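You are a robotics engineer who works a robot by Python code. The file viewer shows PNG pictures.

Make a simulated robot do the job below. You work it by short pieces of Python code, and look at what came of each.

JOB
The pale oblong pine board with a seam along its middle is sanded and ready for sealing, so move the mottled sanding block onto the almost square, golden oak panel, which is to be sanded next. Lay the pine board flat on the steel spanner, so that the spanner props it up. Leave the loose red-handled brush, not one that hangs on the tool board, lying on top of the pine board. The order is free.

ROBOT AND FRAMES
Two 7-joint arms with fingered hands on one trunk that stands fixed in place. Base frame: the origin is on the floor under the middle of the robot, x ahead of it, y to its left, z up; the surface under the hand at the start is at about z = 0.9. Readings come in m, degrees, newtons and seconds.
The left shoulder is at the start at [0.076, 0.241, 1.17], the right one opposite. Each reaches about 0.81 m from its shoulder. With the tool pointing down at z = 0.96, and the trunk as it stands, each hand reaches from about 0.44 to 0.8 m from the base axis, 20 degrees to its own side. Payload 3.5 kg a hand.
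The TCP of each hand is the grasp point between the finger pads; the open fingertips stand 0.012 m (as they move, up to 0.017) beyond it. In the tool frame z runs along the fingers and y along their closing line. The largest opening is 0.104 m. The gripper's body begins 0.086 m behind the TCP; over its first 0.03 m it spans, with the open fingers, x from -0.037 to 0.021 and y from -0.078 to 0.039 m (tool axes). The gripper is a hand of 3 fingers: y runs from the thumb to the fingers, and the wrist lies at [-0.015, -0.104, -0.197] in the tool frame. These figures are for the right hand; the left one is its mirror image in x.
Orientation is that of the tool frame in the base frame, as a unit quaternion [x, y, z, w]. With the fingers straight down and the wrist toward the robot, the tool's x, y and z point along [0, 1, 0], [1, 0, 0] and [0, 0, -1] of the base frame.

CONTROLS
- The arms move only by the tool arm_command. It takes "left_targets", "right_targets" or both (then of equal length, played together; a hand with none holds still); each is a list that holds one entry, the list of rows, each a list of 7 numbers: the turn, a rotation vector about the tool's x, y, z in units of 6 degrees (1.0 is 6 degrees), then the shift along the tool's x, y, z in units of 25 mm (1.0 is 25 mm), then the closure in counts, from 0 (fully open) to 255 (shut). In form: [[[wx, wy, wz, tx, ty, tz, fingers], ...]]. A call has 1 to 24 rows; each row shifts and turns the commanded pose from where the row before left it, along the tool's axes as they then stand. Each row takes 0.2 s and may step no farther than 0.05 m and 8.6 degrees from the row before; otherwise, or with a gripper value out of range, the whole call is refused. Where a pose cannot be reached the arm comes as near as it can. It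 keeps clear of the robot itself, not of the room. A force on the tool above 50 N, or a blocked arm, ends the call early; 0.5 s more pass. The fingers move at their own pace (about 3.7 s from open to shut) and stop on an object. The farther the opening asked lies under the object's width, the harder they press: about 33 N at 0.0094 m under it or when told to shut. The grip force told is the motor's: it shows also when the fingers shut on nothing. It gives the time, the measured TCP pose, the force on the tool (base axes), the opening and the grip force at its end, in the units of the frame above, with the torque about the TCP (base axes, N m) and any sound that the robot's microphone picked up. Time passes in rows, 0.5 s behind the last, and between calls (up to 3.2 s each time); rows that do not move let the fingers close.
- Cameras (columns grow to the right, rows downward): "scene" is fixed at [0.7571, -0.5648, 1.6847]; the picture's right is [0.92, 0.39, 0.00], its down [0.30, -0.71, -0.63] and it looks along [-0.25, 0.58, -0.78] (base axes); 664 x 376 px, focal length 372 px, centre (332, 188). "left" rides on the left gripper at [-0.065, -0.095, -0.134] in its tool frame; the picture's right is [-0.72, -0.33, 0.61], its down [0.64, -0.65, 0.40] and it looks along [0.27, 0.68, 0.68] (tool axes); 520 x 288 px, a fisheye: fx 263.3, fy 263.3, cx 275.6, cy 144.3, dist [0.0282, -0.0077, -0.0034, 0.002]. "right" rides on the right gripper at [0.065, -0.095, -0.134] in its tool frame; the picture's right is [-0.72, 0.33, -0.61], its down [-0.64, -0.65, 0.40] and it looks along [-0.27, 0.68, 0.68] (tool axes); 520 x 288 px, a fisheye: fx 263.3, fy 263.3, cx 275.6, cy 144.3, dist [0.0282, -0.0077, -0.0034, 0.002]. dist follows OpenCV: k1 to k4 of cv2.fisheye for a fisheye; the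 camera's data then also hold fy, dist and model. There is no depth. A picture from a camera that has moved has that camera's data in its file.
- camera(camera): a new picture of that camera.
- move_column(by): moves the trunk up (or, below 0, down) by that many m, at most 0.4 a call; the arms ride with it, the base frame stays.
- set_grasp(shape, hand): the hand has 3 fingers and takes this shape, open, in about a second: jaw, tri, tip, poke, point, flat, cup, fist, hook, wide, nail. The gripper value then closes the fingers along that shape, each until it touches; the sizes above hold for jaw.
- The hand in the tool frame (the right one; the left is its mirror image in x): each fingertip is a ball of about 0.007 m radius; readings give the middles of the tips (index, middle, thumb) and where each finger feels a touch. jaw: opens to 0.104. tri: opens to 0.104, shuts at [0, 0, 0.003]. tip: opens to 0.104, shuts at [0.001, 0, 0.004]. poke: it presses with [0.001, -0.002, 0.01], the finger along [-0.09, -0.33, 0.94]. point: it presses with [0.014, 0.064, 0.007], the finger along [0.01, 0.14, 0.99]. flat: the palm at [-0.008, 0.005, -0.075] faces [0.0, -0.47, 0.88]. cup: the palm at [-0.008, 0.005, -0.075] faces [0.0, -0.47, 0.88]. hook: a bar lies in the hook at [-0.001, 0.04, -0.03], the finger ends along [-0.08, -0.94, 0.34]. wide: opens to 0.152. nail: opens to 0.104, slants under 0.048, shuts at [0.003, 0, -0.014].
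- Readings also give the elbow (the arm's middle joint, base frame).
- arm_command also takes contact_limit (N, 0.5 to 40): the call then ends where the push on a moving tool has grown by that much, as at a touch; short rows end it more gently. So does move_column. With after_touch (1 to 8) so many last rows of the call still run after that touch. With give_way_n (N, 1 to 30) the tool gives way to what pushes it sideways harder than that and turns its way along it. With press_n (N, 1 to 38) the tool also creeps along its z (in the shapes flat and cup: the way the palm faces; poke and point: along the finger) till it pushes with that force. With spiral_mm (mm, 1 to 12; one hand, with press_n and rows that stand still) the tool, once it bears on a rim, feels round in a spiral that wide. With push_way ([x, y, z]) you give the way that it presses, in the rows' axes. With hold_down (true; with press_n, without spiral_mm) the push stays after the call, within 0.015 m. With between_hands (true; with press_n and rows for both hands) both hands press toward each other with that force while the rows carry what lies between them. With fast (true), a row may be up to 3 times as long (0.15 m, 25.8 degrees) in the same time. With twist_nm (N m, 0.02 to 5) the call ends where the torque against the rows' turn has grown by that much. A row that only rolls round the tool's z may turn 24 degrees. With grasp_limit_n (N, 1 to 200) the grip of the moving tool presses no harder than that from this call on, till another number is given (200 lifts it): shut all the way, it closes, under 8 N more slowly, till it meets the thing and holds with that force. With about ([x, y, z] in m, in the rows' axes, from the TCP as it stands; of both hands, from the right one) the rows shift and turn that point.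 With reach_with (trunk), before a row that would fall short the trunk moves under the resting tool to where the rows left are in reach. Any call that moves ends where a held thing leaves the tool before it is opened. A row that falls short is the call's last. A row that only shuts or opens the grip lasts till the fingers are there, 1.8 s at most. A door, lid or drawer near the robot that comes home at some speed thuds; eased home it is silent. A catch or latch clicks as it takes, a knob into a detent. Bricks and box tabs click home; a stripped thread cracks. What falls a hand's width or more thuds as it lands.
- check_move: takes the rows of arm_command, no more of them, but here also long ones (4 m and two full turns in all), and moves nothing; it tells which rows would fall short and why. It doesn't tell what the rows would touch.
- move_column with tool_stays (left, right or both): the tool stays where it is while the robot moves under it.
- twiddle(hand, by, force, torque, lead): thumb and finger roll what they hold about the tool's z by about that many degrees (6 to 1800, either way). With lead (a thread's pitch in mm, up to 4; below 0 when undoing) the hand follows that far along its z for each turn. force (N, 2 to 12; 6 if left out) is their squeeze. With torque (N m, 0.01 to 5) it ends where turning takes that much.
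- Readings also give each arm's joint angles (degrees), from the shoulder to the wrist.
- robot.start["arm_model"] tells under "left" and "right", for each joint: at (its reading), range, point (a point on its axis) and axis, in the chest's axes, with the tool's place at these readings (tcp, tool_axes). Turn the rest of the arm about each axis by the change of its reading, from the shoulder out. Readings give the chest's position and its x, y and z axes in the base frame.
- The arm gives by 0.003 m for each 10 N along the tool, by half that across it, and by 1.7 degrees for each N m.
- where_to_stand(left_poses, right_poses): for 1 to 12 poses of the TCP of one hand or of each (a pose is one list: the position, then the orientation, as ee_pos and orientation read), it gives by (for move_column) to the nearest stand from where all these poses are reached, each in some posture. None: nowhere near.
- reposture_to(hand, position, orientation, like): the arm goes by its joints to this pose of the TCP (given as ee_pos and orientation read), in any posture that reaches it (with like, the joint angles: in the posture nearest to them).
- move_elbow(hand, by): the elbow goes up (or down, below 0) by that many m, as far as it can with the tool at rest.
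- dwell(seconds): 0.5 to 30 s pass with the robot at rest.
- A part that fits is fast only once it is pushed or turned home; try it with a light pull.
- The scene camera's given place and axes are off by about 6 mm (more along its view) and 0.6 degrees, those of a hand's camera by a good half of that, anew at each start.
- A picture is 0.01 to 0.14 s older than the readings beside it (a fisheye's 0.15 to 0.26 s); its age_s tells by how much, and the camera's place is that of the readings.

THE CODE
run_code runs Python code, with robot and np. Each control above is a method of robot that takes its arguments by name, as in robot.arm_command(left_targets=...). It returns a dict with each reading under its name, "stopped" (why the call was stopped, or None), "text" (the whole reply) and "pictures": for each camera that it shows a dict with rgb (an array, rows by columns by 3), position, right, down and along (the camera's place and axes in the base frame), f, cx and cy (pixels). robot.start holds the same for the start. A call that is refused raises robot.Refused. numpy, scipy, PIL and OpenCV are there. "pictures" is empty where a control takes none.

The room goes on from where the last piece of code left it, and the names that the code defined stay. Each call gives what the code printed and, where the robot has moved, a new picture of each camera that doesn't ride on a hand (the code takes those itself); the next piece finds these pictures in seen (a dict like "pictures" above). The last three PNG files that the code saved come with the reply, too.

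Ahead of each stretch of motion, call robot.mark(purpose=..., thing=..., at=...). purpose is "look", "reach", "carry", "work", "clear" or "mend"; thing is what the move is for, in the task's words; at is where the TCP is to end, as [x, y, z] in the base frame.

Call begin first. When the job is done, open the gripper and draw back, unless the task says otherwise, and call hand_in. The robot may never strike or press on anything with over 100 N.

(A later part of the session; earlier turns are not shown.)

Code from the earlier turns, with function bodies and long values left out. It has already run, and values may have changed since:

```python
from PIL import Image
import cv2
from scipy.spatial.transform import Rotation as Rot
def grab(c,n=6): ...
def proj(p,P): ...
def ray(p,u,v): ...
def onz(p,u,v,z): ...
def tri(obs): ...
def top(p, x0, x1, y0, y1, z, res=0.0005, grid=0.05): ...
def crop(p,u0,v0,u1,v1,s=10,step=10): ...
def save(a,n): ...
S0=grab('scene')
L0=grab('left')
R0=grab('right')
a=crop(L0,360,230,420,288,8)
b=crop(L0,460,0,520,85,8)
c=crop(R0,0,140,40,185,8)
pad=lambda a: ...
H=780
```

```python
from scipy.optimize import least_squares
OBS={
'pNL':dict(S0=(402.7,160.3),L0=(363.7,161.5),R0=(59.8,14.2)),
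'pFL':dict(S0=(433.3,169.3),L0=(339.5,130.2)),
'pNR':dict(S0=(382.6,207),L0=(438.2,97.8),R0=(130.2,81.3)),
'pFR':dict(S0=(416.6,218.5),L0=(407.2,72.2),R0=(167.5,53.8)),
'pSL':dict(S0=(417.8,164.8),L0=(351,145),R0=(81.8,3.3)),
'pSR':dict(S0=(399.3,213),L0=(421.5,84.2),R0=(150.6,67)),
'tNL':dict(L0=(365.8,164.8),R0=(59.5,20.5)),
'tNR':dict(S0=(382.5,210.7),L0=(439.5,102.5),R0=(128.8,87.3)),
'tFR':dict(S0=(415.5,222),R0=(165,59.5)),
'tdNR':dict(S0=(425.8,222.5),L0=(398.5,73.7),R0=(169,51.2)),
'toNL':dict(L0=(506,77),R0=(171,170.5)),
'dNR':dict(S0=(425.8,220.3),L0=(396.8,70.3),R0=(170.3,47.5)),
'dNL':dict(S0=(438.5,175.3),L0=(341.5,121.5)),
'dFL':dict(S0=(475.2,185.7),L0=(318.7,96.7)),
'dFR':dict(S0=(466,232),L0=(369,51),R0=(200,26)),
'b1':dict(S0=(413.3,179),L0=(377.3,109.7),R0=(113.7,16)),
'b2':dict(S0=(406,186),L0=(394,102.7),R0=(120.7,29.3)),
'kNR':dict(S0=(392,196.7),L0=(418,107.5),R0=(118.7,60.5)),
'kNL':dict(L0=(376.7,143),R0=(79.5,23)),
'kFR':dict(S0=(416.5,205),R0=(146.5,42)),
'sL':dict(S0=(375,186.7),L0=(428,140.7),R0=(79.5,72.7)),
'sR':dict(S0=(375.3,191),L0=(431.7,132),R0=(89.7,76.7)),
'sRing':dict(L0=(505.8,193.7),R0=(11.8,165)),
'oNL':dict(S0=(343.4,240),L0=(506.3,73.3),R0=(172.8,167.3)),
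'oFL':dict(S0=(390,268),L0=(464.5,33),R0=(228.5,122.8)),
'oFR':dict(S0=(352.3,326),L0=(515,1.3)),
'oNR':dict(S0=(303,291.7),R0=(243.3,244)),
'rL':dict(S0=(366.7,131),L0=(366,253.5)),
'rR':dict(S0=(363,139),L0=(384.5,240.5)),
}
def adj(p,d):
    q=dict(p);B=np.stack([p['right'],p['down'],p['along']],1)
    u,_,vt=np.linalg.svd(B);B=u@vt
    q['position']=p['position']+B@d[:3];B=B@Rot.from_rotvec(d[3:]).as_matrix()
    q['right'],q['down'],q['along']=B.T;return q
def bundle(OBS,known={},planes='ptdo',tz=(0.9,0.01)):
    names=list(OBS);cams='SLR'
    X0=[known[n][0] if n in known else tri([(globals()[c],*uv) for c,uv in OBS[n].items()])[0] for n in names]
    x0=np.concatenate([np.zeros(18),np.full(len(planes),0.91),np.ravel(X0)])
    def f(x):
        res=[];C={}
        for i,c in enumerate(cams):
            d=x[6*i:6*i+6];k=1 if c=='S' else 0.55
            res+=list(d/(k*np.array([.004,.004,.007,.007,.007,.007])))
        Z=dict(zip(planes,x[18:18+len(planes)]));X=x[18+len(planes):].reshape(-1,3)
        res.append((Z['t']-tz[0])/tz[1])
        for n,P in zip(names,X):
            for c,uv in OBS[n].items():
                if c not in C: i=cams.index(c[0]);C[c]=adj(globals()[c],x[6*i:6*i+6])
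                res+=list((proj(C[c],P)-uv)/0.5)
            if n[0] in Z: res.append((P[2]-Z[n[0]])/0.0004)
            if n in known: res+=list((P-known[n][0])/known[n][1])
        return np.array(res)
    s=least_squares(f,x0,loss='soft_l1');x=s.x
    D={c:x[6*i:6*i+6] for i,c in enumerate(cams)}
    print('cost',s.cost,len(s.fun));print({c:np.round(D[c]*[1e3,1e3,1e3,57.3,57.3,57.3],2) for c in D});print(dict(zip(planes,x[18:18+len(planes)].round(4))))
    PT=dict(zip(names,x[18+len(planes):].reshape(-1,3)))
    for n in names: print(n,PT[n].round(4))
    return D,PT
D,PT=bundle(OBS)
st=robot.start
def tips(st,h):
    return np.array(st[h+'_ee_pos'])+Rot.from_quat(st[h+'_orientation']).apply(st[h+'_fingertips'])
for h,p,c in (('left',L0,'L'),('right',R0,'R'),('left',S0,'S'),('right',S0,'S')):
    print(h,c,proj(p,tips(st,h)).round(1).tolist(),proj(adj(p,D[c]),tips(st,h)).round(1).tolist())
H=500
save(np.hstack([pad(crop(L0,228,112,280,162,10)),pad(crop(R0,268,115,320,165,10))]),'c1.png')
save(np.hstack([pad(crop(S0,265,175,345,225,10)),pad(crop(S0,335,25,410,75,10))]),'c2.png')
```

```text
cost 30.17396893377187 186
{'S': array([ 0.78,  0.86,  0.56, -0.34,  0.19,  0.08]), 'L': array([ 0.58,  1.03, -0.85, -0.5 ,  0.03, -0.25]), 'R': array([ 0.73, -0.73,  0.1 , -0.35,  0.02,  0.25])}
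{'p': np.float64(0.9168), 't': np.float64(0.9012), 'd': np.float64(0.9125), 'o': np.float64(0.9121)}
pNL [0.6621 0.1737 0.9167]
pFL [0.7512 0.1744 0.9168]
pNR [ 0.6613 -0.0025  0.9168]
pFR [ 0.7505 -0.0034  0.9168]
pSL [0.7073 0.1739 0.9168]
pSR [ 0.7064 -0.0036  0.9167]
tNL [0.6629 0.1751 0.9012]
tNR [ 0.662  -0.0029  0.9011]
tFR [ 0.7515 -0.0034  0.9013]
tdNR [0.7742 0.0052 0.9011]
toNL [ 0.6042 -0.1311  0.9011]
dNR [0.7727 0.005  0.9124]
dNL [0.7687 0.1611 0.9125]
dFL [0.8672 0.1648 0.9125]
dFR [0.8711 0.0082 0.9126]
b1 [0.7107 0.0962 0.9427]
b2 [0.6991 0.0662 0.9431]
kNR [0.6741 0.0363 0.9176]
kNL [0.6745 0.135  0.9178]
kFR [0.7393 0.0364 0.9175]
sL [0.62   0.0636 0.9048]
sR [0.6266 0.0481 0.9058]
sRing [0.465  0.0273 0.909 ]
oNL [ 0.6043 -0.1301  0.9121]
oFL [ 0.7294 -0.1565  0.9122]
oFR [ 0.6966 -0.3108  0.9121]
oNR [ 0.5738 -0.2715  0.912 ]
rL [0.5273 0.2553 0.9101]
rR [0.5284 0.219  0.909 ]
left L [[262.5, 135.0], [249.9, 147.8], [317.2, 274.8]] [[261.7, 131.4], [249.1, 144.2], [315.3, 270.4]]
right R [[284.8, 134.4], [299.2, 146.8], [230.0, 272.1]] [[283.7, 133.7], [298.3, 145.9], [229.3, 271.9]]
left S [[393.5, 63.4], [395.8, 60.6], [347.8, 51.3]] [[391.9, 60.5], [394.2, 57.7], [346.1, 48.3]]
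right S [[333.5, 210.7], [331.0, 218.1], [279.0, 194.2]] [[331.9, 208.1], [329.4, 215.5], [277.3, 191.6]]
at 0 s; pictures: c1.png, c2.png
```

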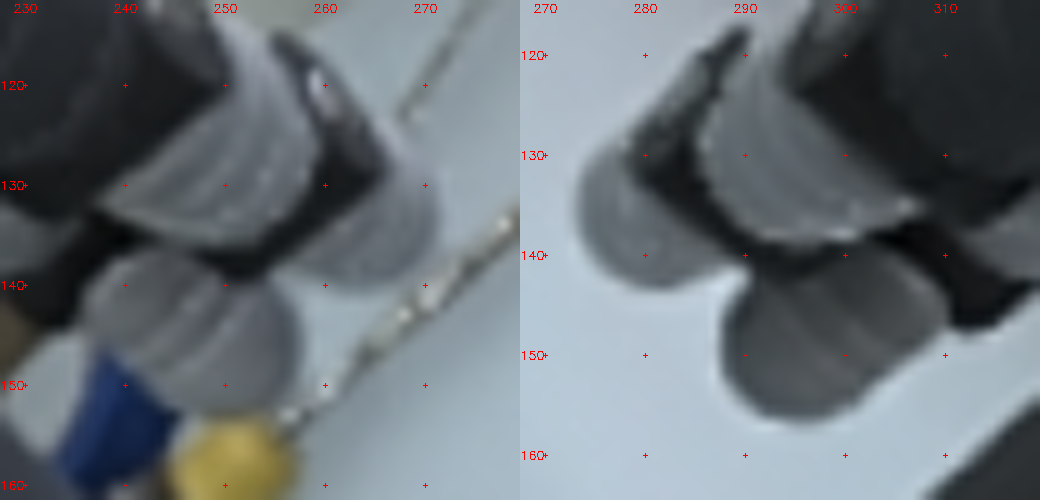

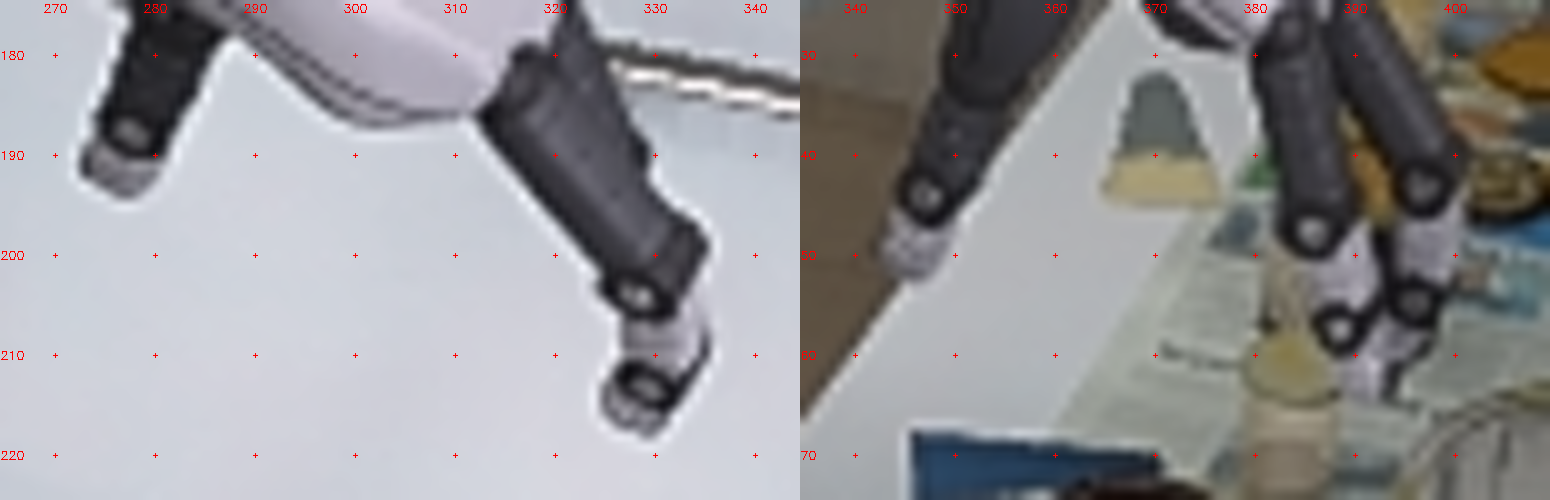

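```python
tl,tr=tips(st,'left'),tips(st,'right')
OBS.update({'fLi':dict(L0=(262.8,132.5),S0=(391.5,61.5)),'fLm':dict(L0=(249.8,145.5)),'fLt':dict(S0=(346,49.3)),
'fRi':dict(R0=(281.8,134.8)),'fRm':dict(R0=(295.9,148.5),S0=(329,215)),'fRt':dict(S0=(277.2,191))})
KN={'fLi':(tl[0],.0008),'fLm':(tl[1],.0008),'fLt':(tl[2],.0008),'fRi':(tr[0],.0008),'fRm':(tr[1],.0008),'fRt':(tr[2],.0008)}
D,PT=bundle(OBS,KN)
S=adj(S0,D['S']);L=adj(L0,D['L']);R=adj(R0,D['R'])
save(top(S,0.28,0.8,-0.05,0.55,0.91,0.0006),'c1.png')
save(np.hstack([top(p,0.43,0.66,-0.01,0.1,0.907,0.00025,0.02) for p in (S,L,R)]),'c2.png')
```

```text
cost 32.301529507690375 220
{'S': array([ 1.21,  2.37, -3.69, -0.25,  0.2 , -0.02]), 'L': array([ 0.18,  0.42, -1.14, -0.41, -0.04, -0.34]), 'R': array([ 2.27, -2.12, -0.19, -0.35,  0.07,  0.2 ])}
{'p': np.float64(0.9182), 't': np.float64(0.9024), 'd': np.float64(0.914), 'o': np.float64(0.9131)}
pNL [0.6633 0.1734 0.9181]
pFL [0.7525 0.1743 0.9182]
pNR [ 0.6628 -0.0029  0.9182]
pFR [ 0.752  -0.0038  0.9182]
pSL [0.7086 0.1736 0.9182]
pSR [ 0.7079 -0.004   0.9181]
tNL [0.6642 0.1747 0.9024]
tNR [ 0.6635 -0.0033  0.9024]
tFR [ 0.7531 -0.0038  0.9025]
tdNR [0.7758 0.0048 0.9024]
toNL [ 0.6057 -0.1316  0.9024]
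dNR [0.7743 0.0046 0.9139]
dNL [0.7701 0.1609 0.914 ]
dFL [0.8689 0.1647 0.914 ]
dFR [0.8729 0.0079 0.914 ]
b1 [0.712  0.0958 0.9441]
b2 [0.7005 0.0659 0.9445]
kNR [0.6755 0.036  0.919 ]
kNL [0.6758 0.1347 0.9191]
kFR [0.7408 0.0361 0.9188]
sL [0.6213 0.0632 0.9062]
sR [0.6279 0.0477 0.9072]
sRing [0.4663 0.0269 0.9102]
oNL [ 0.6059 -0.1306  0.9132]
oFL [ 0.7313 -0.1572  0.9132]
oFR [ 0.6986 -0.3121  0.9131]
oNR [ 0.5755 -0.2724  0.913 ]
rL [0.5282 0.2544 0.9126]
rR [0.5294 0.2183 0.9112]
fLi [0.5855 0.205  1.1937]
fLm [0.5864 0.2215 1.1921]
fLt [0.4682 0.2111 1.194 ]
fRi [ 0.5949 -0.1757  1.0976]
fRm [ 0.5962 -0.1932  1.0961]
fRt [ 0.4784 -0.1818  1.0988]
at 0 s; pictures: c1.png, c2.png
```

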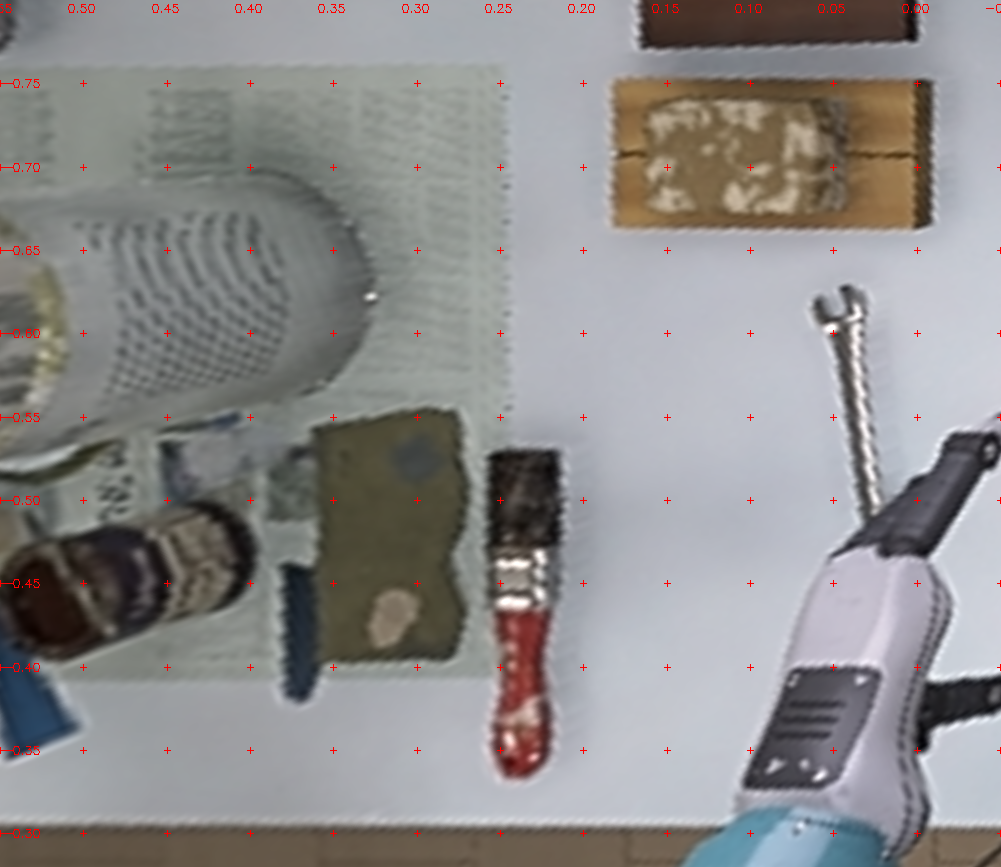

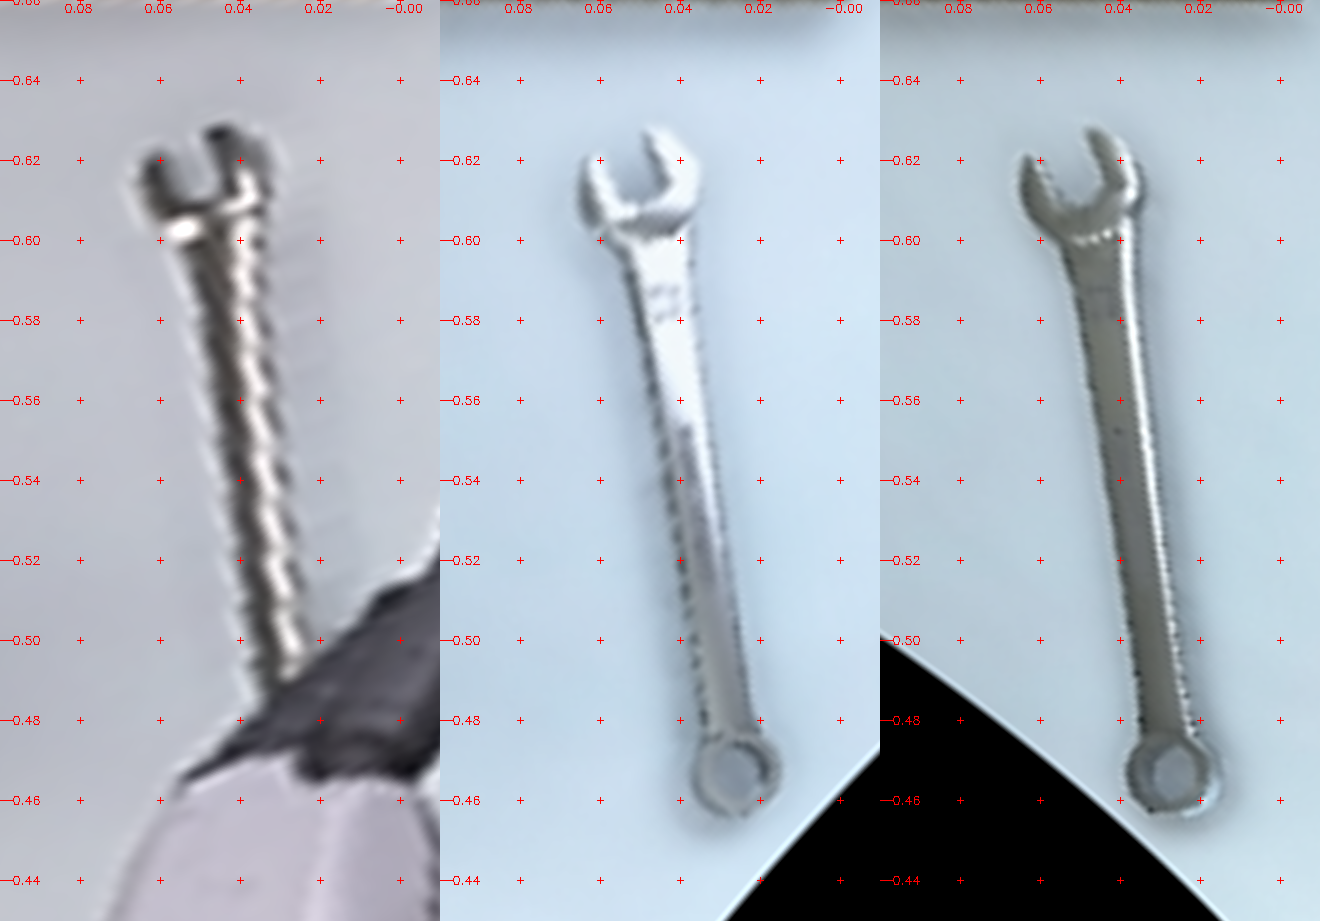

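```python
RD=Rot.from_matrix(np.array([[0,1,0],[1,0,0],[0,0,-1.]]).T)
def ori(yaw,tx=0,ty=0): return Rot.from_euler('z',yaw,degrees=True)*RD*Rot.from_euler('x',tx,degrees=True)*Rot.from_euler('y',ty,degrees=True)
def pose(p,R): return list(map(float,p))+list(map(float,R.as_quat()))
def row(p0,R0_,p1,R1,g):
    return list(map(float,np.r_[(R0_.inv()*R1).as_rotvec(degrees=True)/6,R0_.inv().apply(np.array(p1)-p0)/0.025,g]))
def chk(h,wps,s=None):
    s=s or robot.camera(camera='scene')
    if h+'_ee_pos' not in s: s=LAST
    p=np.array(s[h+'_ee_pos']);Rr=Rot.from_quat(s[h+'_orientation']);rows=[]
    for q,Q in wps: rows.append(row(p,Rr,q,Q,0));p,Rr=np.array(q),Q
    return robot.check_move(**{h+'_targets':[rows]})
LAST=st
print(robot.camera(camera='scene').keys())
blk=[0.708,0.085,0.935];oak=[0.653,-0.218,0.93]
for h in('left','right'):
    print(h,'block',robot.where_to_stand(**{h+'_poses':[pose(blk,ori(0))]})['text'])
    print(h,'block+oak',robot.where_to_stand(**{h+'_poses':[pose(blk,ori(0)),pose(oak,ori(-12))]})['text'])
    print(chk(h,[([.708,.085,1.0],ori(0)),(blk,ori(0)),([.708,.085,1.0],ori(0)),(oak,ori(-12))])['text'])
print('left all',robot.where_to_stand(left_poses=[pose([.708,.085,.914],ori(0)),pose([.542,.037,.92],ori(-81.7)),pose([.45,.236,.914],ori(-90))])['text'])
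print(chk('left',[([.708,.085,1.0],ori(0)),([.708,.085,.914],ori(0)),([.708,.085,.97],ori(0)),([.542,.037,.97],ori(-81.7)),([.542,.037,.92],ori(-81.7)),([.542,.037,.99],ori(-81.7)),([.45,.236,.99],ori(-90)),([.45,.236,.914],ori(-90))])['text'])
```

```text
dict_keys(['stopped', 'text', 'taken', 'pictures'])
left block by: -0.2
left block+oak by: None
left hand would fall short: row 4 (row 4: joint 2 at its end (1 is at the shoulder); short by 0.131 m and 4.0 degrees; no clear posture reaches the last pose from here; with reach_with the robot looks for a place from which the rows are in reach)
left fingertips at the last pose, as now bent (base frame): [[0.708, -0.235, 0.925], [0.712, -0.219, 0.924], [0.595, -0.205, 0.926]]
right block by: None
right block+oak by: None
right hand would fall short: row 1, 2, 3 (row 1: joint 2 at its end (1 is at the shoulder); short by 0.035 m and 0.0 degrees; another posture of the arm reaches the last pose; with reach_with the robot looks for a place from which the rows are in reach)
right fingertips at the last pose, as now bent (base frame): [[0.71, -0.225, 0.927], [0.708, -0.242, 0.926], [0.595, -0.207, 0.928]]
left all by: -0.2
every row is in reach
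left fingertips at the last pose, as now bent (base frame): [[0.443, 0.179, 0.91], [0.46, 0.178, 0.909], [0.449, 0.296, 0.911]]
at 0 s; pictures: scene
```

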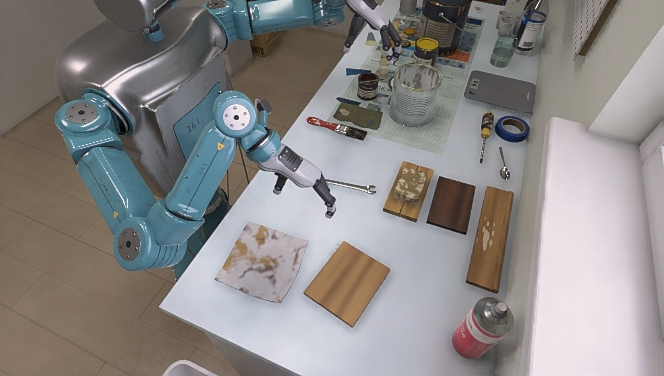

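```python
def chk(h,wps):
    p=np.array(LAST[h+'_ee_pos']);Rr=Rot.from_quat(LAST[h+'_orientation']);rows=[]
    for q,Q in wps: rows.append(row(p,Rr,q,Q,0));p,Rr=np.array(q),Q
    return robot.check_move(**{h+'_targets':[rows]})['text'].split('\n')[0]
for tx,ty in [(0,10),(0,15),(0,20),(0,25),(0,30),(-5,10),(-5,15),(-5,20),(-10,0),(-10,5),(-10,10),(-15,0)]:
    o=ori(0,tx,ty)
    print(tx,ty,chk('right',[([.70,.08,1.0],o),([.708,.083,.933],o),([.70,.075,.98],o),([.653,-.218,.98],ori(-12,tx,ty)),(oak,ori(-12,tx,ty))])[:150], robot.where_to_stand(right_poses=[pose([.708,.083,.933],o),pose(oak,ori(-12,tx,ty))])['text'])
```

```text
0 10 right hand would fall short: row 1, 2 (row 1: the arm is stretched; short by 0.005 m and 0.0 degrees; another posture of the arm reaches the last pose by: -0.2
0 15 right hand would fall short: row 2 (row 2: the arm is stretched; short by 0.022 m and 0.0 degrees; another posture of the arm reaches the last pose; w by: -0.2
0 20 every row is in reach by: -0.2
0 25 every row is in reach by: -0.2
0 30 every row is in reach by: -0.2
-5 10 every row is in reach by: -0.2
-5 15 every row is in reach by: -0.2
-5 20 every row is in reach by: -0.2
-10 0 every row is in reach by: -0.2
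-10 5 every row is in reach by: -0.2
-10 10 every row is in reach by: -0.2
-15 0 every row is in reach by: -0.2
at 0 s; pictures: scene
```

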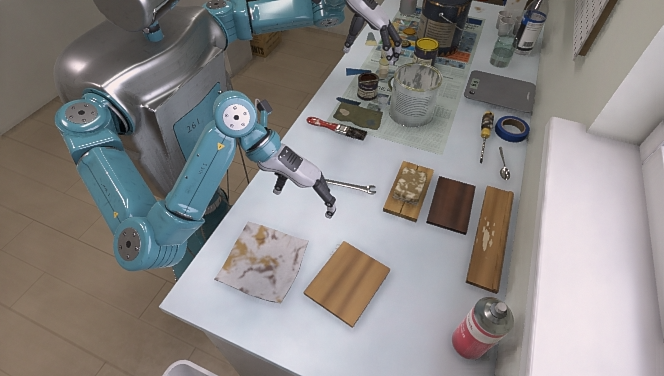

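```python
from scipy.spatial.transform import Slerp
def cur(h): return np.array(LAST[h+'_ee_pos']),Rot.from_quat(LAST[h+'_orientation'])
def plan(h,wps,g,n=None,step=0.036,astep=7.0,blend=0.03,start=None):
    """smooth rows through waypoints (corners rounded, eased ends)"""
    p,Rr=start or cur(h)
    P=np.array([p]+[w[0] for w in wps],float);Rs=Rot.concatenate([Rr]+[w[1] for w in wps])
    seg=[max(np.linalg.norm(P[i+1]-P[i]),np.degrees((Rs[i].inv()*Rs[i+1]).magnitude())/astep*step,1e-5) for i in range(len(wps))]
    s=np.r_[0,np.cumsum(seg)];T=s[-1];sl=Slerp(s,Rs)
    def at(u):
        b=max(min(blend,u,T-u),0);us=np.clip(np.linspace(u-b,u+b,9),0,T)
        return np.array([np.interp(us,s,P[:,k]).mean() for k in range(3)]),sl(us).mean()
    n=n or int(np.ceil(T/step))+2
    w=np.minimum(1,np.minimum(np.arange(1,n+1),np.arange(n,0,-1))/3);us=np.cumsum(w)/w.sum()*T
    rows=[]
    for i,u in enumerate(us):
        q,Q=at(min(u,T));gi=g[min(i,len(g)-1)] if isinstance(g,list) else g
        rows.append(row(p,Rr,q,Q,gi));p,Rr=q,Q
    return rows
def show(r,h):
    print('t',r['t'],'stopped',r['stopped'])
    for k in r:
        if k.startswith(h) or 'sound' in k or k=='chest position': print(' ',k,r[k])
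    print('  tips',tips(r,h).round(4).tolist())
def run(h,rows,**kw):
    global LAST
    LAST=robot.arm_command(**{h+'_targets':[rows]},**kw);show(LAST,h);return LAST
def cam(c,n=4): return adj(grab(c,n),D[c[0].upper()])
oB=ori(0,-3,20)
print(chk('right',[([.705,.075,.99],oB),([.708,.084,.935],oB),([.70,.075,.98],oB),([.653,-.218,.98],ori(-12,-3,20)),(oak,ori(-12,-3,20))]))
rows=plan('right',[([.705,.075,.99],oB)],25)
c=robot.check_move(right_targets=[rows])['text'];print(len(rows),c)
if c.startswith('every'):
    robot.mark(purpose='reach',thing='mottled sanding block',at=[.708,.084,.935])
    r=run('right',rows);print(r['text'])
    R1=grab('right');save(cv2.resize(R1['rgb'],None,fx=3,fy=3,interpolation=cv2.INTER_CUBIC),'c1.png')
    save(top(adj(R1,D['R']),0.6,0.85,-0.05,0.22,0.918,0.0003,0.02),'c2.png')
```

```text
every row is in reach
12 every row is in reach
right fingertips at the last pose, as now bent (base frame): [[0.762, 0.081, 0.992], [0.764, 0.065, 0.985], [0.646, 0.075, 0.985]]
t 2.9 stopped None
  right_ee_pos [0.704, 0.0737, 0.9896]
  right_orientation [0.694, 0.698, 0.139, -0.105]
  right_force [-0.6, -0.3, 0.9]
  right_torque [0.01, -0.03, 0.03]
  right_grip_width 0.0938
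  right_finger_force 0.0
  right_shape jaw
  right_fingertips [[0.0061, 0.0539, 0.0043], [-0.0105, 0.0543, 0.0044], [0.0002, -0.0542, 0.0028]]
  right_joint angles [88.6, -7.7, -61.9, 39.9, 44.8, -58.8, 51.9]
  right_elbow [0.3671, -0.173, 1.1291]
  right joints allow a turn about the tool's z of [20.0, -40.0]
  chest position [0.0577, -0.001, 1.172]
  tips [[0.758, 0.0808, 0.9902], [0.7586, 0.0652, 0.9845], [0.65, 0.075, 0.9844]]
t: 2.9
left_ee_pos: [0.5271, 0.2106, 1.1965]
left_orientation: [0.707, 0.707, 0.0, 0.001]
left_force: [-0.2, -0.1, 0.2]
left_torque: [0.01, 0.02, -0.02]
left_grip_width: 0.1035
left_finger_force: 0.1
left_shape: jaw
left_fingertips: [[-0.0055, 0.0584, 0.0025], [0.0107, 0.0593, 0.0043], [0.0006, -0.059, 0.002]]
left_joint angles: [99.2, 35.4, -43.9, 101.3, 62.9, -115.3, 47.7]
left_elbow: [0.3309, 0.3999, 1.1899]
right_ee_pos: [0.704, 0.0737, 0.9896]
right_orientation: [0.694, 0.698, 0.139, -0.105]
right_force: [-0.6, -0.3, 0.9]
right_torque: [0.01, -0.03, 0.03]
right_grip_width: 0.0938
right_finger_force: 0.0
right_shape: jaw
right_fingertips: [[0.0061, 0.0539, 0.0043], [-0.0105, 0.0543, 0.0044], [0.0002, -0.0542, 0.0028]]
right_joint angles: [88.6, -7.7, -61.9, 39.9, 44.8, -58.8, 51.9]
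right_elbow: [0.3671, -0.173, 1.1291]
right joints allow a turn about the tool's z of: [20.0, -40.0]
trunk travel left (down, up): [-0.267, 0.487]
chest position: [0.0577, -0.001, 1.172]
chest axes: [[0.9878, 0.0, -0.1557], [0.0, 1.0, 0.0001], [0.1557, -0.0001, 0.9878]]
at 3 s; pictures: scene, c1.png, c2.png
```

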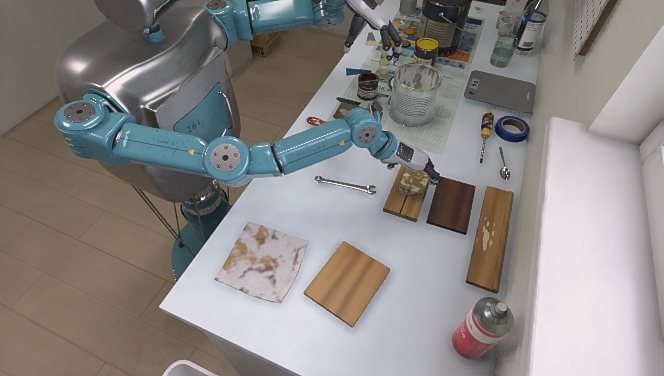

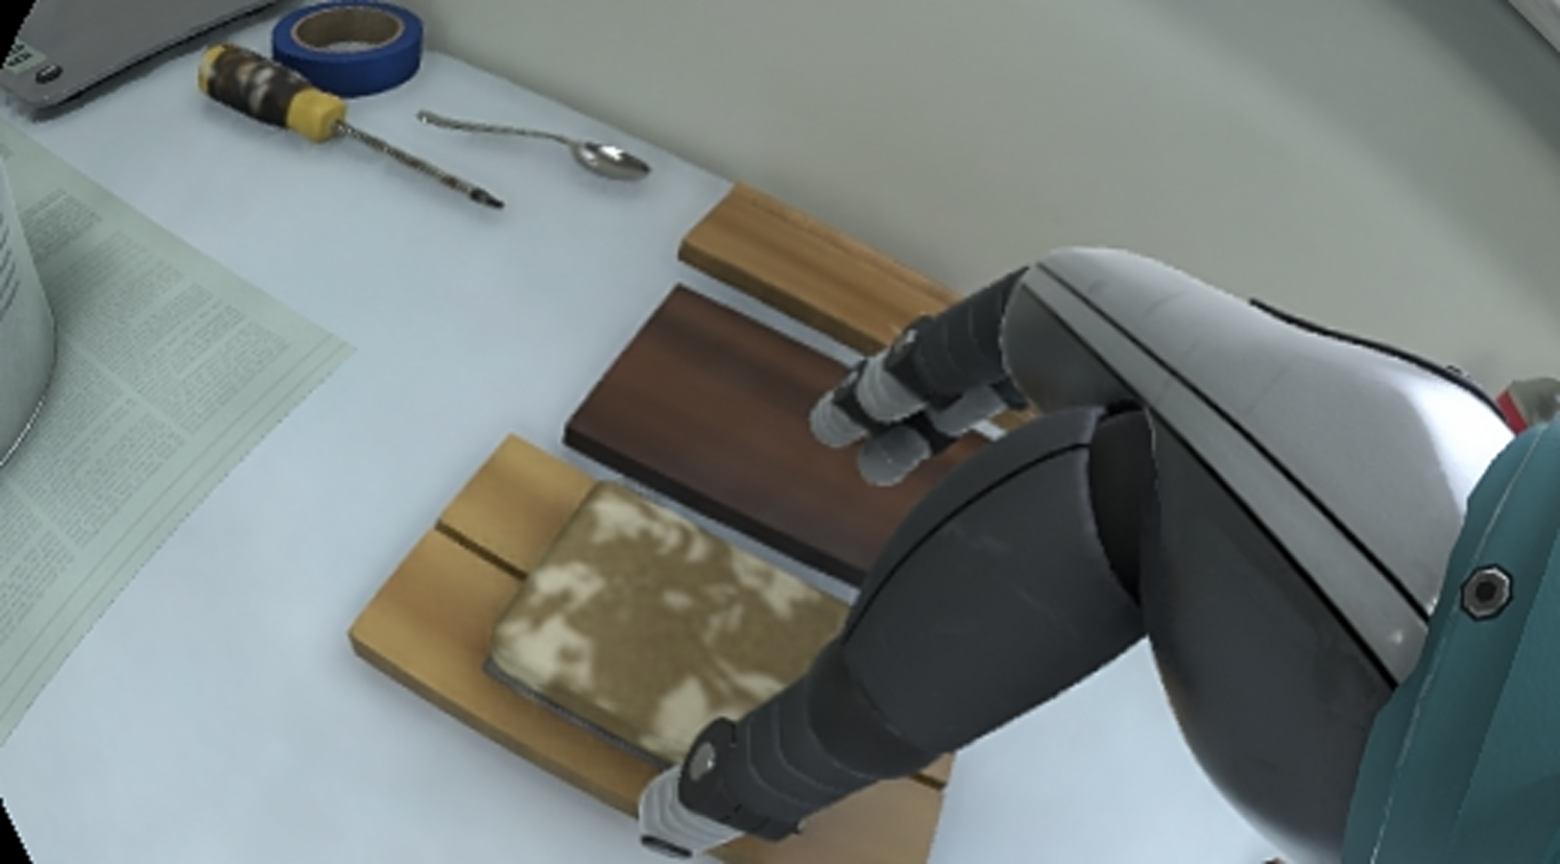

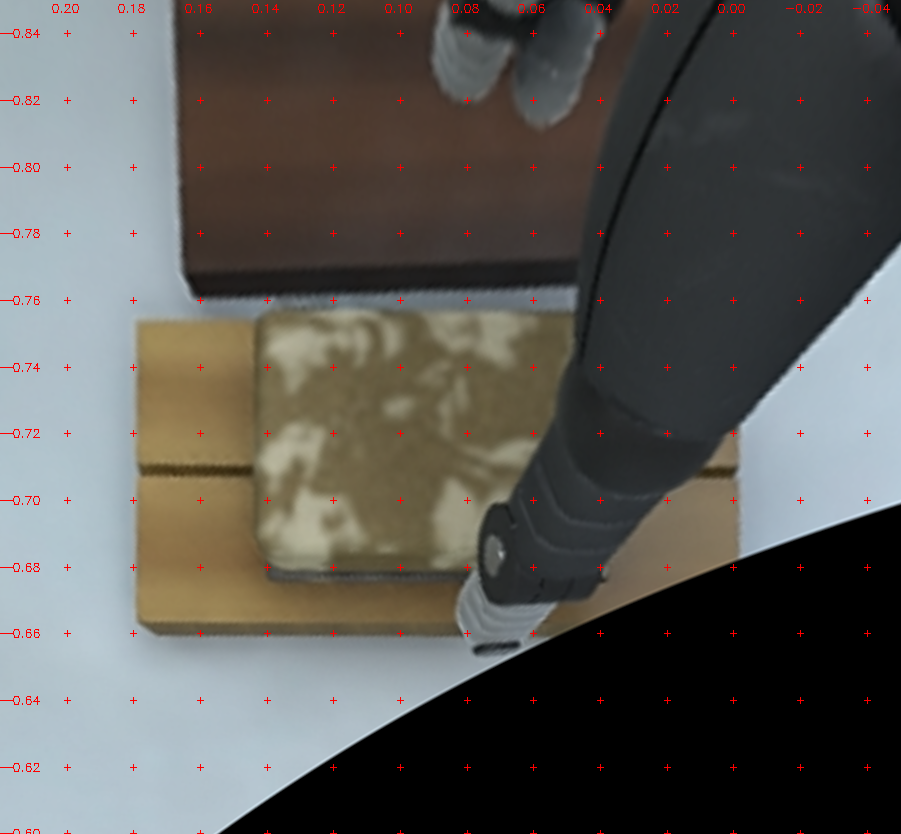

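```python
t3=lambda u,v:((u+.5)/3-.5,(v+.5)/3-.5)
for n,uv in {'pNL':(348,632),'pFL':(511,433),'pSL':(437,523),'tNL':(355,654),'dNL':(566,424),'dFL':(679,283),'kNL':(484,668),'b1':(673,594),'pSR':(945,787)}.items(): OBS[n]['R1']=t3(*uv)
OBS['tdNL']=dict(R1=t3(564,443),L0=(343,124.2))
D,PT=bundle(OBS,KN)
S1=grab('scene');save(crop(S1,305,165,385,205,14),'c1.png')
```

```text
cost 48.03499593337757 243
{'S': array([-0.09,  0.54, -9.3 , -0.43,  0.36, -0.32]), 'L': array([ 1.09,  0.12, -4.77, -0.67, -0.61, -0.39]), 'R': array([ 4.28,  0.25,  1.  ,  0.12, -0.21,  0.18])}
{'p': np.float64(0.916), 't': np.float64(0.9002), 'd': np.float64(0.9124), 'o': np.float64(0.9101)}
pNL [0.6646 0.1776 0.9159]
pFL [0.7553 0.1785 0.916 ]
pNR [ 0.6648 -0.0015  0.916 ]
pFR [ 0.7551 -0.0017  0.9161]
pSL [0.7107 0.1776 0.916 ]
pSR [ 0.7105 -0.0024  0.9159]
tNL [0.6648 0.1782 0.9002]
tNR [ 0.6656 -0.0018  0.9001]
tFR [ 0.7562 -0.0017  0.9003]
tdNR [0.7792 0.0072 0.9002]
toNL [ 0.6077 -0.1317  0.9001]
dNR [0.7773 0.0069 0.9123]
dNL [0.7732 0.166  0.9124]
dFL [0.8732 0.1698 0.9124]
dFR [0.8771 0.011  0.9124]
b1 [0.7151 0.0993 0.9418]
b2 [0.7027 0.0681 0.9426]
kNR [0.6777 0.0379 0.9166]
kNL [0.6776 0.1379 0.917 ]
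kFR [0.7436 0.0384 0.9167]
sL [0.6229 0.0652 0.9035]
sR [0.6296 0.0495 0.9045]
sRing [0.4663 0.0273 0.907 ]
oNL [ 0.6082 -0.1308  0.9101]
oFL [ 0.7349 -0.1566  0.9102]
oFR [ 0.7021 -0.3123  0.91  ]
oNR [ 0.5783 -0.2739  0.91  ]
rL [0.528  0.2585 0.9085]
rR [0.5293 0.2216 0.9075]
fLi [0.5855 0.2061 1.1943]
fLm [0.5864 0.223  1.1926]
fLt [0.468  0.2112 1.1943]
fRi [ 0.5948 -0.1766  1.0979]
fRm [ 0.5964 -0.194   1.0962]
fRt [ 0.4785 -0.1821  1.0985]
tdNL [0.7744 0.1664 0.9002]
at 3 s; pictures: c1.png
```

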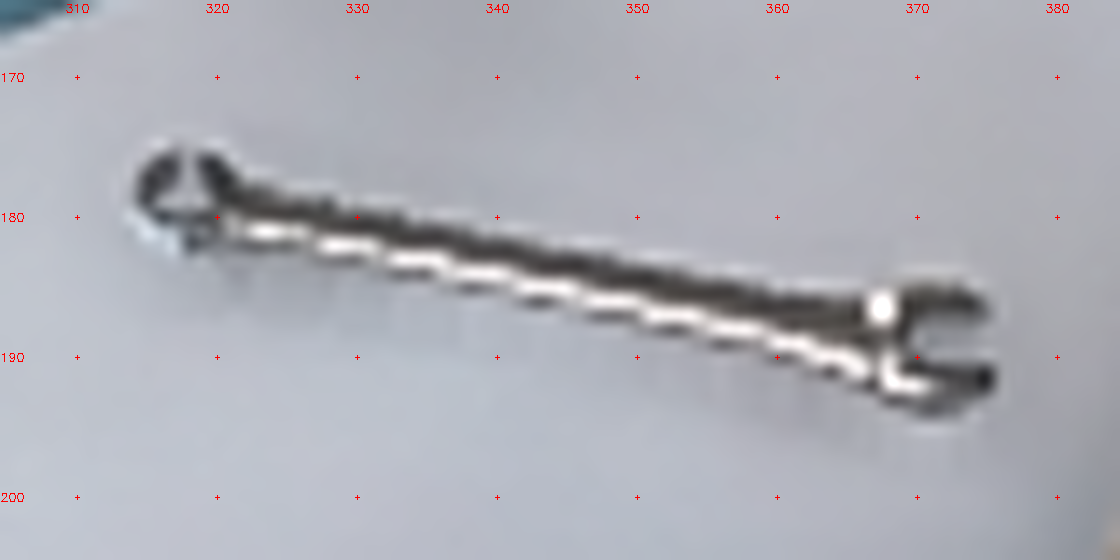

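```python
gB=[.7095,.088,.9335]
rows=plan('right',[(gB,oB)],45,n=6)
c=robot.check_move(right_targets=[rows])['text'];print(len(rows),c)
if c.startswith('every'):
    robot.mark(purpose='reach',thing='mottled sanding block',at=gB)
    r=run('right',rows)
    if r['stopped'] is None and np.linalg.norm(np.array(r['right_ee_pos'])-gB)<0.004 and np.linalg.norm(r['right_force'])<4:
        r=run('right',[[0,0,0,0,0,0,255]],grasp_limit_n=12)
        print([l for l in r['text'].split('\n') if not l.startswith('left')])
    q=grab('right',2);save(cv2.resize(q['rgb'],None,fx=3,fy=3,interpolation=cv2.INTER_CUBIC),'c1.png')
```

```text
6 every row is in reach
right fingertips at the last pose, as now bent (base frame): [[0.764, 0.096, 0.935], [0.764, 0.08, 0.929], [0.656, 0.089, 0.928]]
t 4.4 stopped None
  right_ee_pos [0.711, 0.089, 0.9328]
  right_orientation [0.691, 0.701, 0.142, -0.103]
  right_force [-0.2, 0.6, -0.6]
  right_torque [0.0, 0.02, 0.02]
  right_grip_width 0.0853
  right_finger_force 0.0
  right_shape jaw
  right_fingertips [[0.0058, 0.0493, 0.0047], [-0.0108, 0.05, 0.0043], [0.0002, -0.0505, 0.0035]]
  right_joint angles [89.3, -14.1, -77.6, 23.6, 59.1, -44.5, 49.1]
  right_elbow [0.3563, -0.139, 1.1301]
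  right joints allow a turn about the tool's z of [0.0, -20.0]
  chest position [0.0568, 0.0002, 1.1722]
  tips [[0.7603, 0.0963, 0.9332], [0.7614, 0.0805, 0.9279], [0.6608, 0.0902, 0.9267]]
t 6.1 stopped None
  right_ee_pos [0.7109, 0.0889, 0.933]
  right_orientation [0.691, 0.701, 0.142, -0.103]
  right_force [0.5, 0.4, -0.5]
  right_mean force [-0.13, -0.13, -0.15]
  right_torque [0.03, 0.0, -0.04]
  right_grip_width 0.0612
  right_finger_force 11.9
  right_shape jaw
  right_fingertips [[0.0054, 0.038, 0.0044], [-0.0112, 0.0365, 0.0034], [-0.0007, -0.0394, 0.0032]]
  right_touch [[0.0068, 0.0329, 0.0044], [-0.0112, 0.0322, 0.0033], [0.001, -0.0327, 0.0029]]
  right_joint angles [89.2, -14.1, -77.6, 23.7, 59.0, -44.5, 49.2]
  right_elbow [0.3563, -0.139, 1.1301]
  right joints allow a turn about the tool's z of [0.0, -20.0]
  chest position [0.0568, -0.0, 1.1722]
  tips [[0.7489, 0.0956, 0.9329], [0.7478, 0.0797, 0.9281], [0.6717, 0.0892, 0.9275]]
['t: 6.1', 'right_ee_pos: [0.7109, 0.0889, 0.933]', 'right_orientation: [0.691, 0.701, 0.142, -0.103]', 'right_force: [0.5, 0.4, -0.5]', 'right_mean force: [-0.13, -0.13, -0.15]', 'right_torque: [0.03, 0.0, -0.04]', 'right_grip_width: 0.0612', 'right_finger_force: 11.9', 'right_shape: jaw', 'right_fingertips: [[0.0054, 0.038, 0.0044], [-0.0112, 0.0365, 0.0034], [-0.0007, -0.0394, 0.0032]]', 'right_touch: [[0.0068, 0.0329, 0.0044], [-0.0112, 0.0322, 0.0033], [0.001, -0.0327, 0.0029]]', 'right_joint angles: [89.2, -14.1, -77.6, 23.7, 59.0, -44.5, 49.2]', 'right_elbow: [0.3563, -0.139, 1.1301]', "right joints allow a turn about the tool's z of: [0.0, -20.0]", 'trunk travel left (down, up): [-0.267, 0.487]', 'chest position: [0.0568, -0.0, 1.1722]', 'chest axes: [[0.9879, 0.0, -0.1549], [0.0, 1.0, 0.0], [0.1549, 0.0, 0.9879]]']
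at 6 s; pictures: scene, c1.png
```

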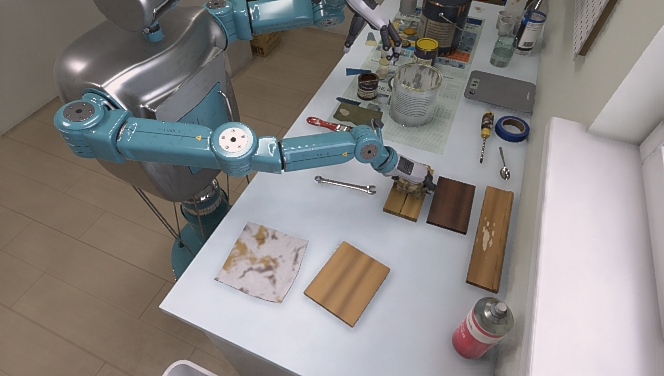

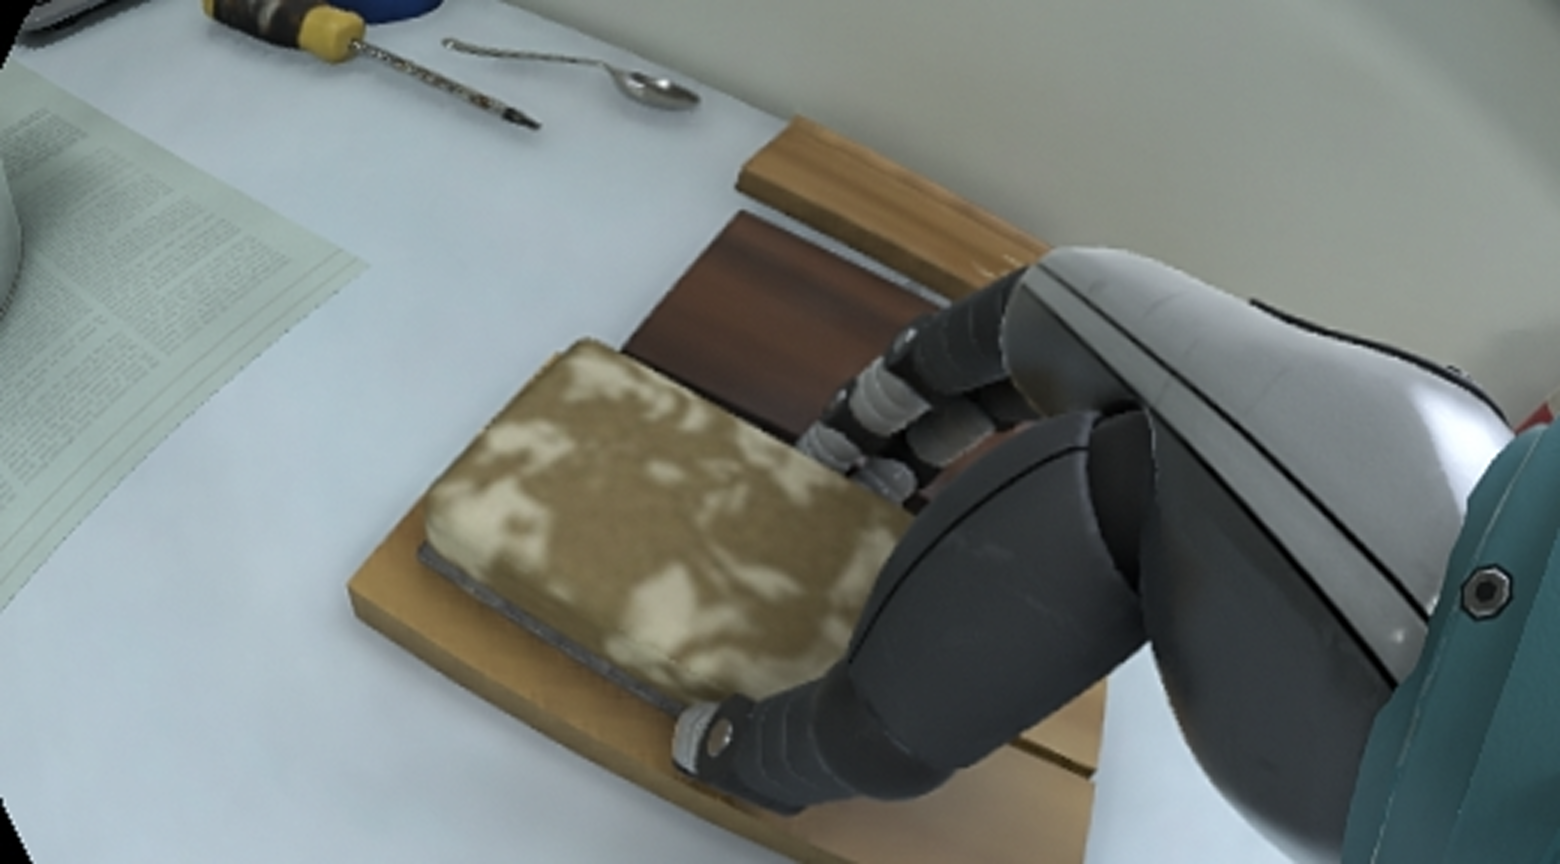

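```python
p0,Q0=cur('right');QO=Rot.from_euler('z',-11.7,degrees=True)*Q0
oc=np.mean([PT[k] for k in('oNL','oFL','oFR','oNR')],0);print(oc)
rows=plan('right',[(p0+[-.002,-.002,.05],Q0),([oc[0],oc[1],.98],QO),([oc[0],oc[1],.938],QO)],255,step=0.032)
c=robot.check_move(right_targets=[rows])['text'];print(len(rows),c)
if c.startswith('every'):
    robot.mark(purpose='carry',thing='mottled sanding block onto the oak panel',at=[float(oc[0]),float(oc[1]),.927])
    r=run('right',rows)
    q=grab('right',2);save(cv2.resize(q['rgb'],None,fx=3,fy=3,interpolation=cv2.INTER_CUBIC),'c1.png')
```

```text
[ 0.65587509 -0.21838166  0.91006976]
15 every row is in reach
right fingertips at the last pose, as now bent (base frame): [[0.693, -0.22, 0.938], [0.689, -0.235, 0.932], [0.617, -0.21, 0.933]]
t 9.6 stopped None
  right_ee_pos [0.6541, -0.2209, 0.9392]
  right_orientation [0.758, 0.628, 0.152, -0.089]
  right_force [-1.0, -0.9, 0.4]
  right_torque [0.02, 0.01, 0.02]
  right_grip_width 0.0595
  right_finger_force 11.7
  right_shape jaw
  right_fingertips [[0.0056, 0.0375, 0.0038], [-0.0112, 0.0365, 0.0034], [-0.0015, -0.0388, 0.0031]]
  right_touch [[0.0059, 0.0334, 0.0038], [-0.0111, 0.0317, 0.0029], [-0.0005, -0.0339, 0.0021]]
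  right_joint angles [85.3, 46.6, -80.7, 88.6, 54.6, -51.7, 68.4]
  right_elbow [0.2974, -0.442, 1.1217]
  right joints allow a turn about the tool's z of [100.0, -30.0]
  chest position [0.0567, -0.0, 1.1722]
  tips [[0.6922, -0.2218, 0.9397], [0.6884, -0.2373, 0.9342], [0.6162, -0.2137, 0.9336]]
at 10 s; pictures: scene, c1.png
```

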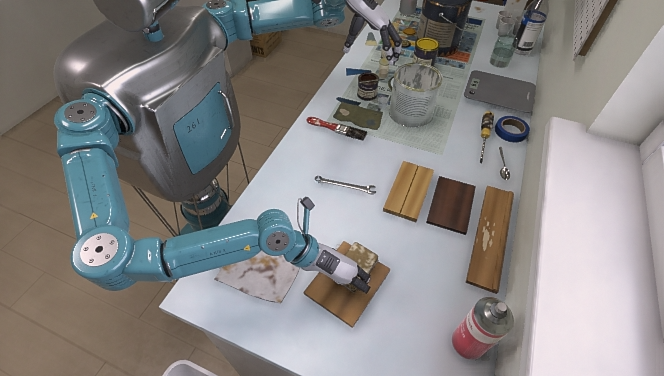

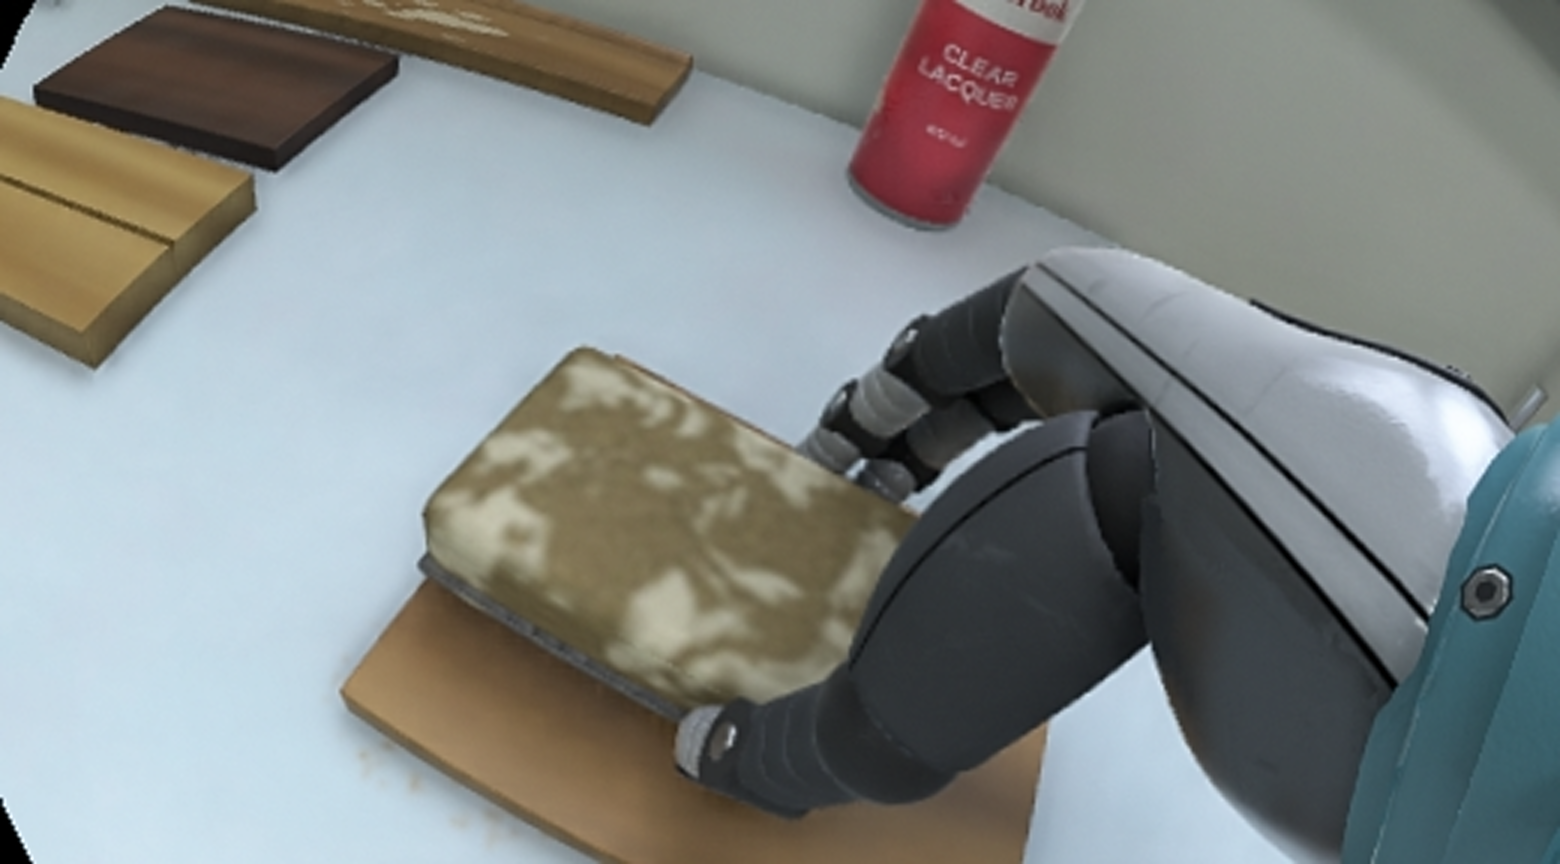

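```python
R2=q
def lin(h,d,n,g):
    p,Q=cur(h);v=Q.inv().apply(np.array(d,float)/n)/0.025
    return [[0,0,0,*map(float,v),g] for _ in range(n)]
r=run('right',lin('right',[0,0,-.015],5,255),contact_limit=3)
```

```text
t 11.2 stopped stopped in row 5 (right hand): the force on the tool changed by as much as was asked; the commanded pose now lies on the row's line, as far along as the tool got
  right_ee_pos [0.6545, -0.2199, 0.9281]
  right_orientation [0.758, 0.627, 0.152, -0.09]
  right_force [0.0, -0.3, -0.4]
  right_torque [0.02, 0.02, 0.04]
  right_grip_width 0.0593
  right_finger_force 12.6
  right_shape jaw
  right_fingertips [[0.0056, 0.0375, 0.0038], [-0.0112, 0.0365, 0.0034], [0.0005, -0.0396, 0.0026]]
  right_touch [[0.0065, 0.033, 0.0041], [-0.0108, 0.0321, 0.0039], [-0.0007, -0.0344, 0.0036]]
  right_joint angles [84.1, 46.3, -80.7, 88.2, 53.5, -50.9, 68.8]
  right_elbow [0.2975, -0.4392, 1.1163]
  right joints allow a turn about the tool's z of [100.0, -30.0]
  chest position [0.0567, -0.0, 1.1722]
  tips [[0.6926, -0.2209, 0.9285], [0.6888, -0.2363, 0.923], [0.6161, -0.2108, 0.9237]]
at 11 s; pictures: scene
```

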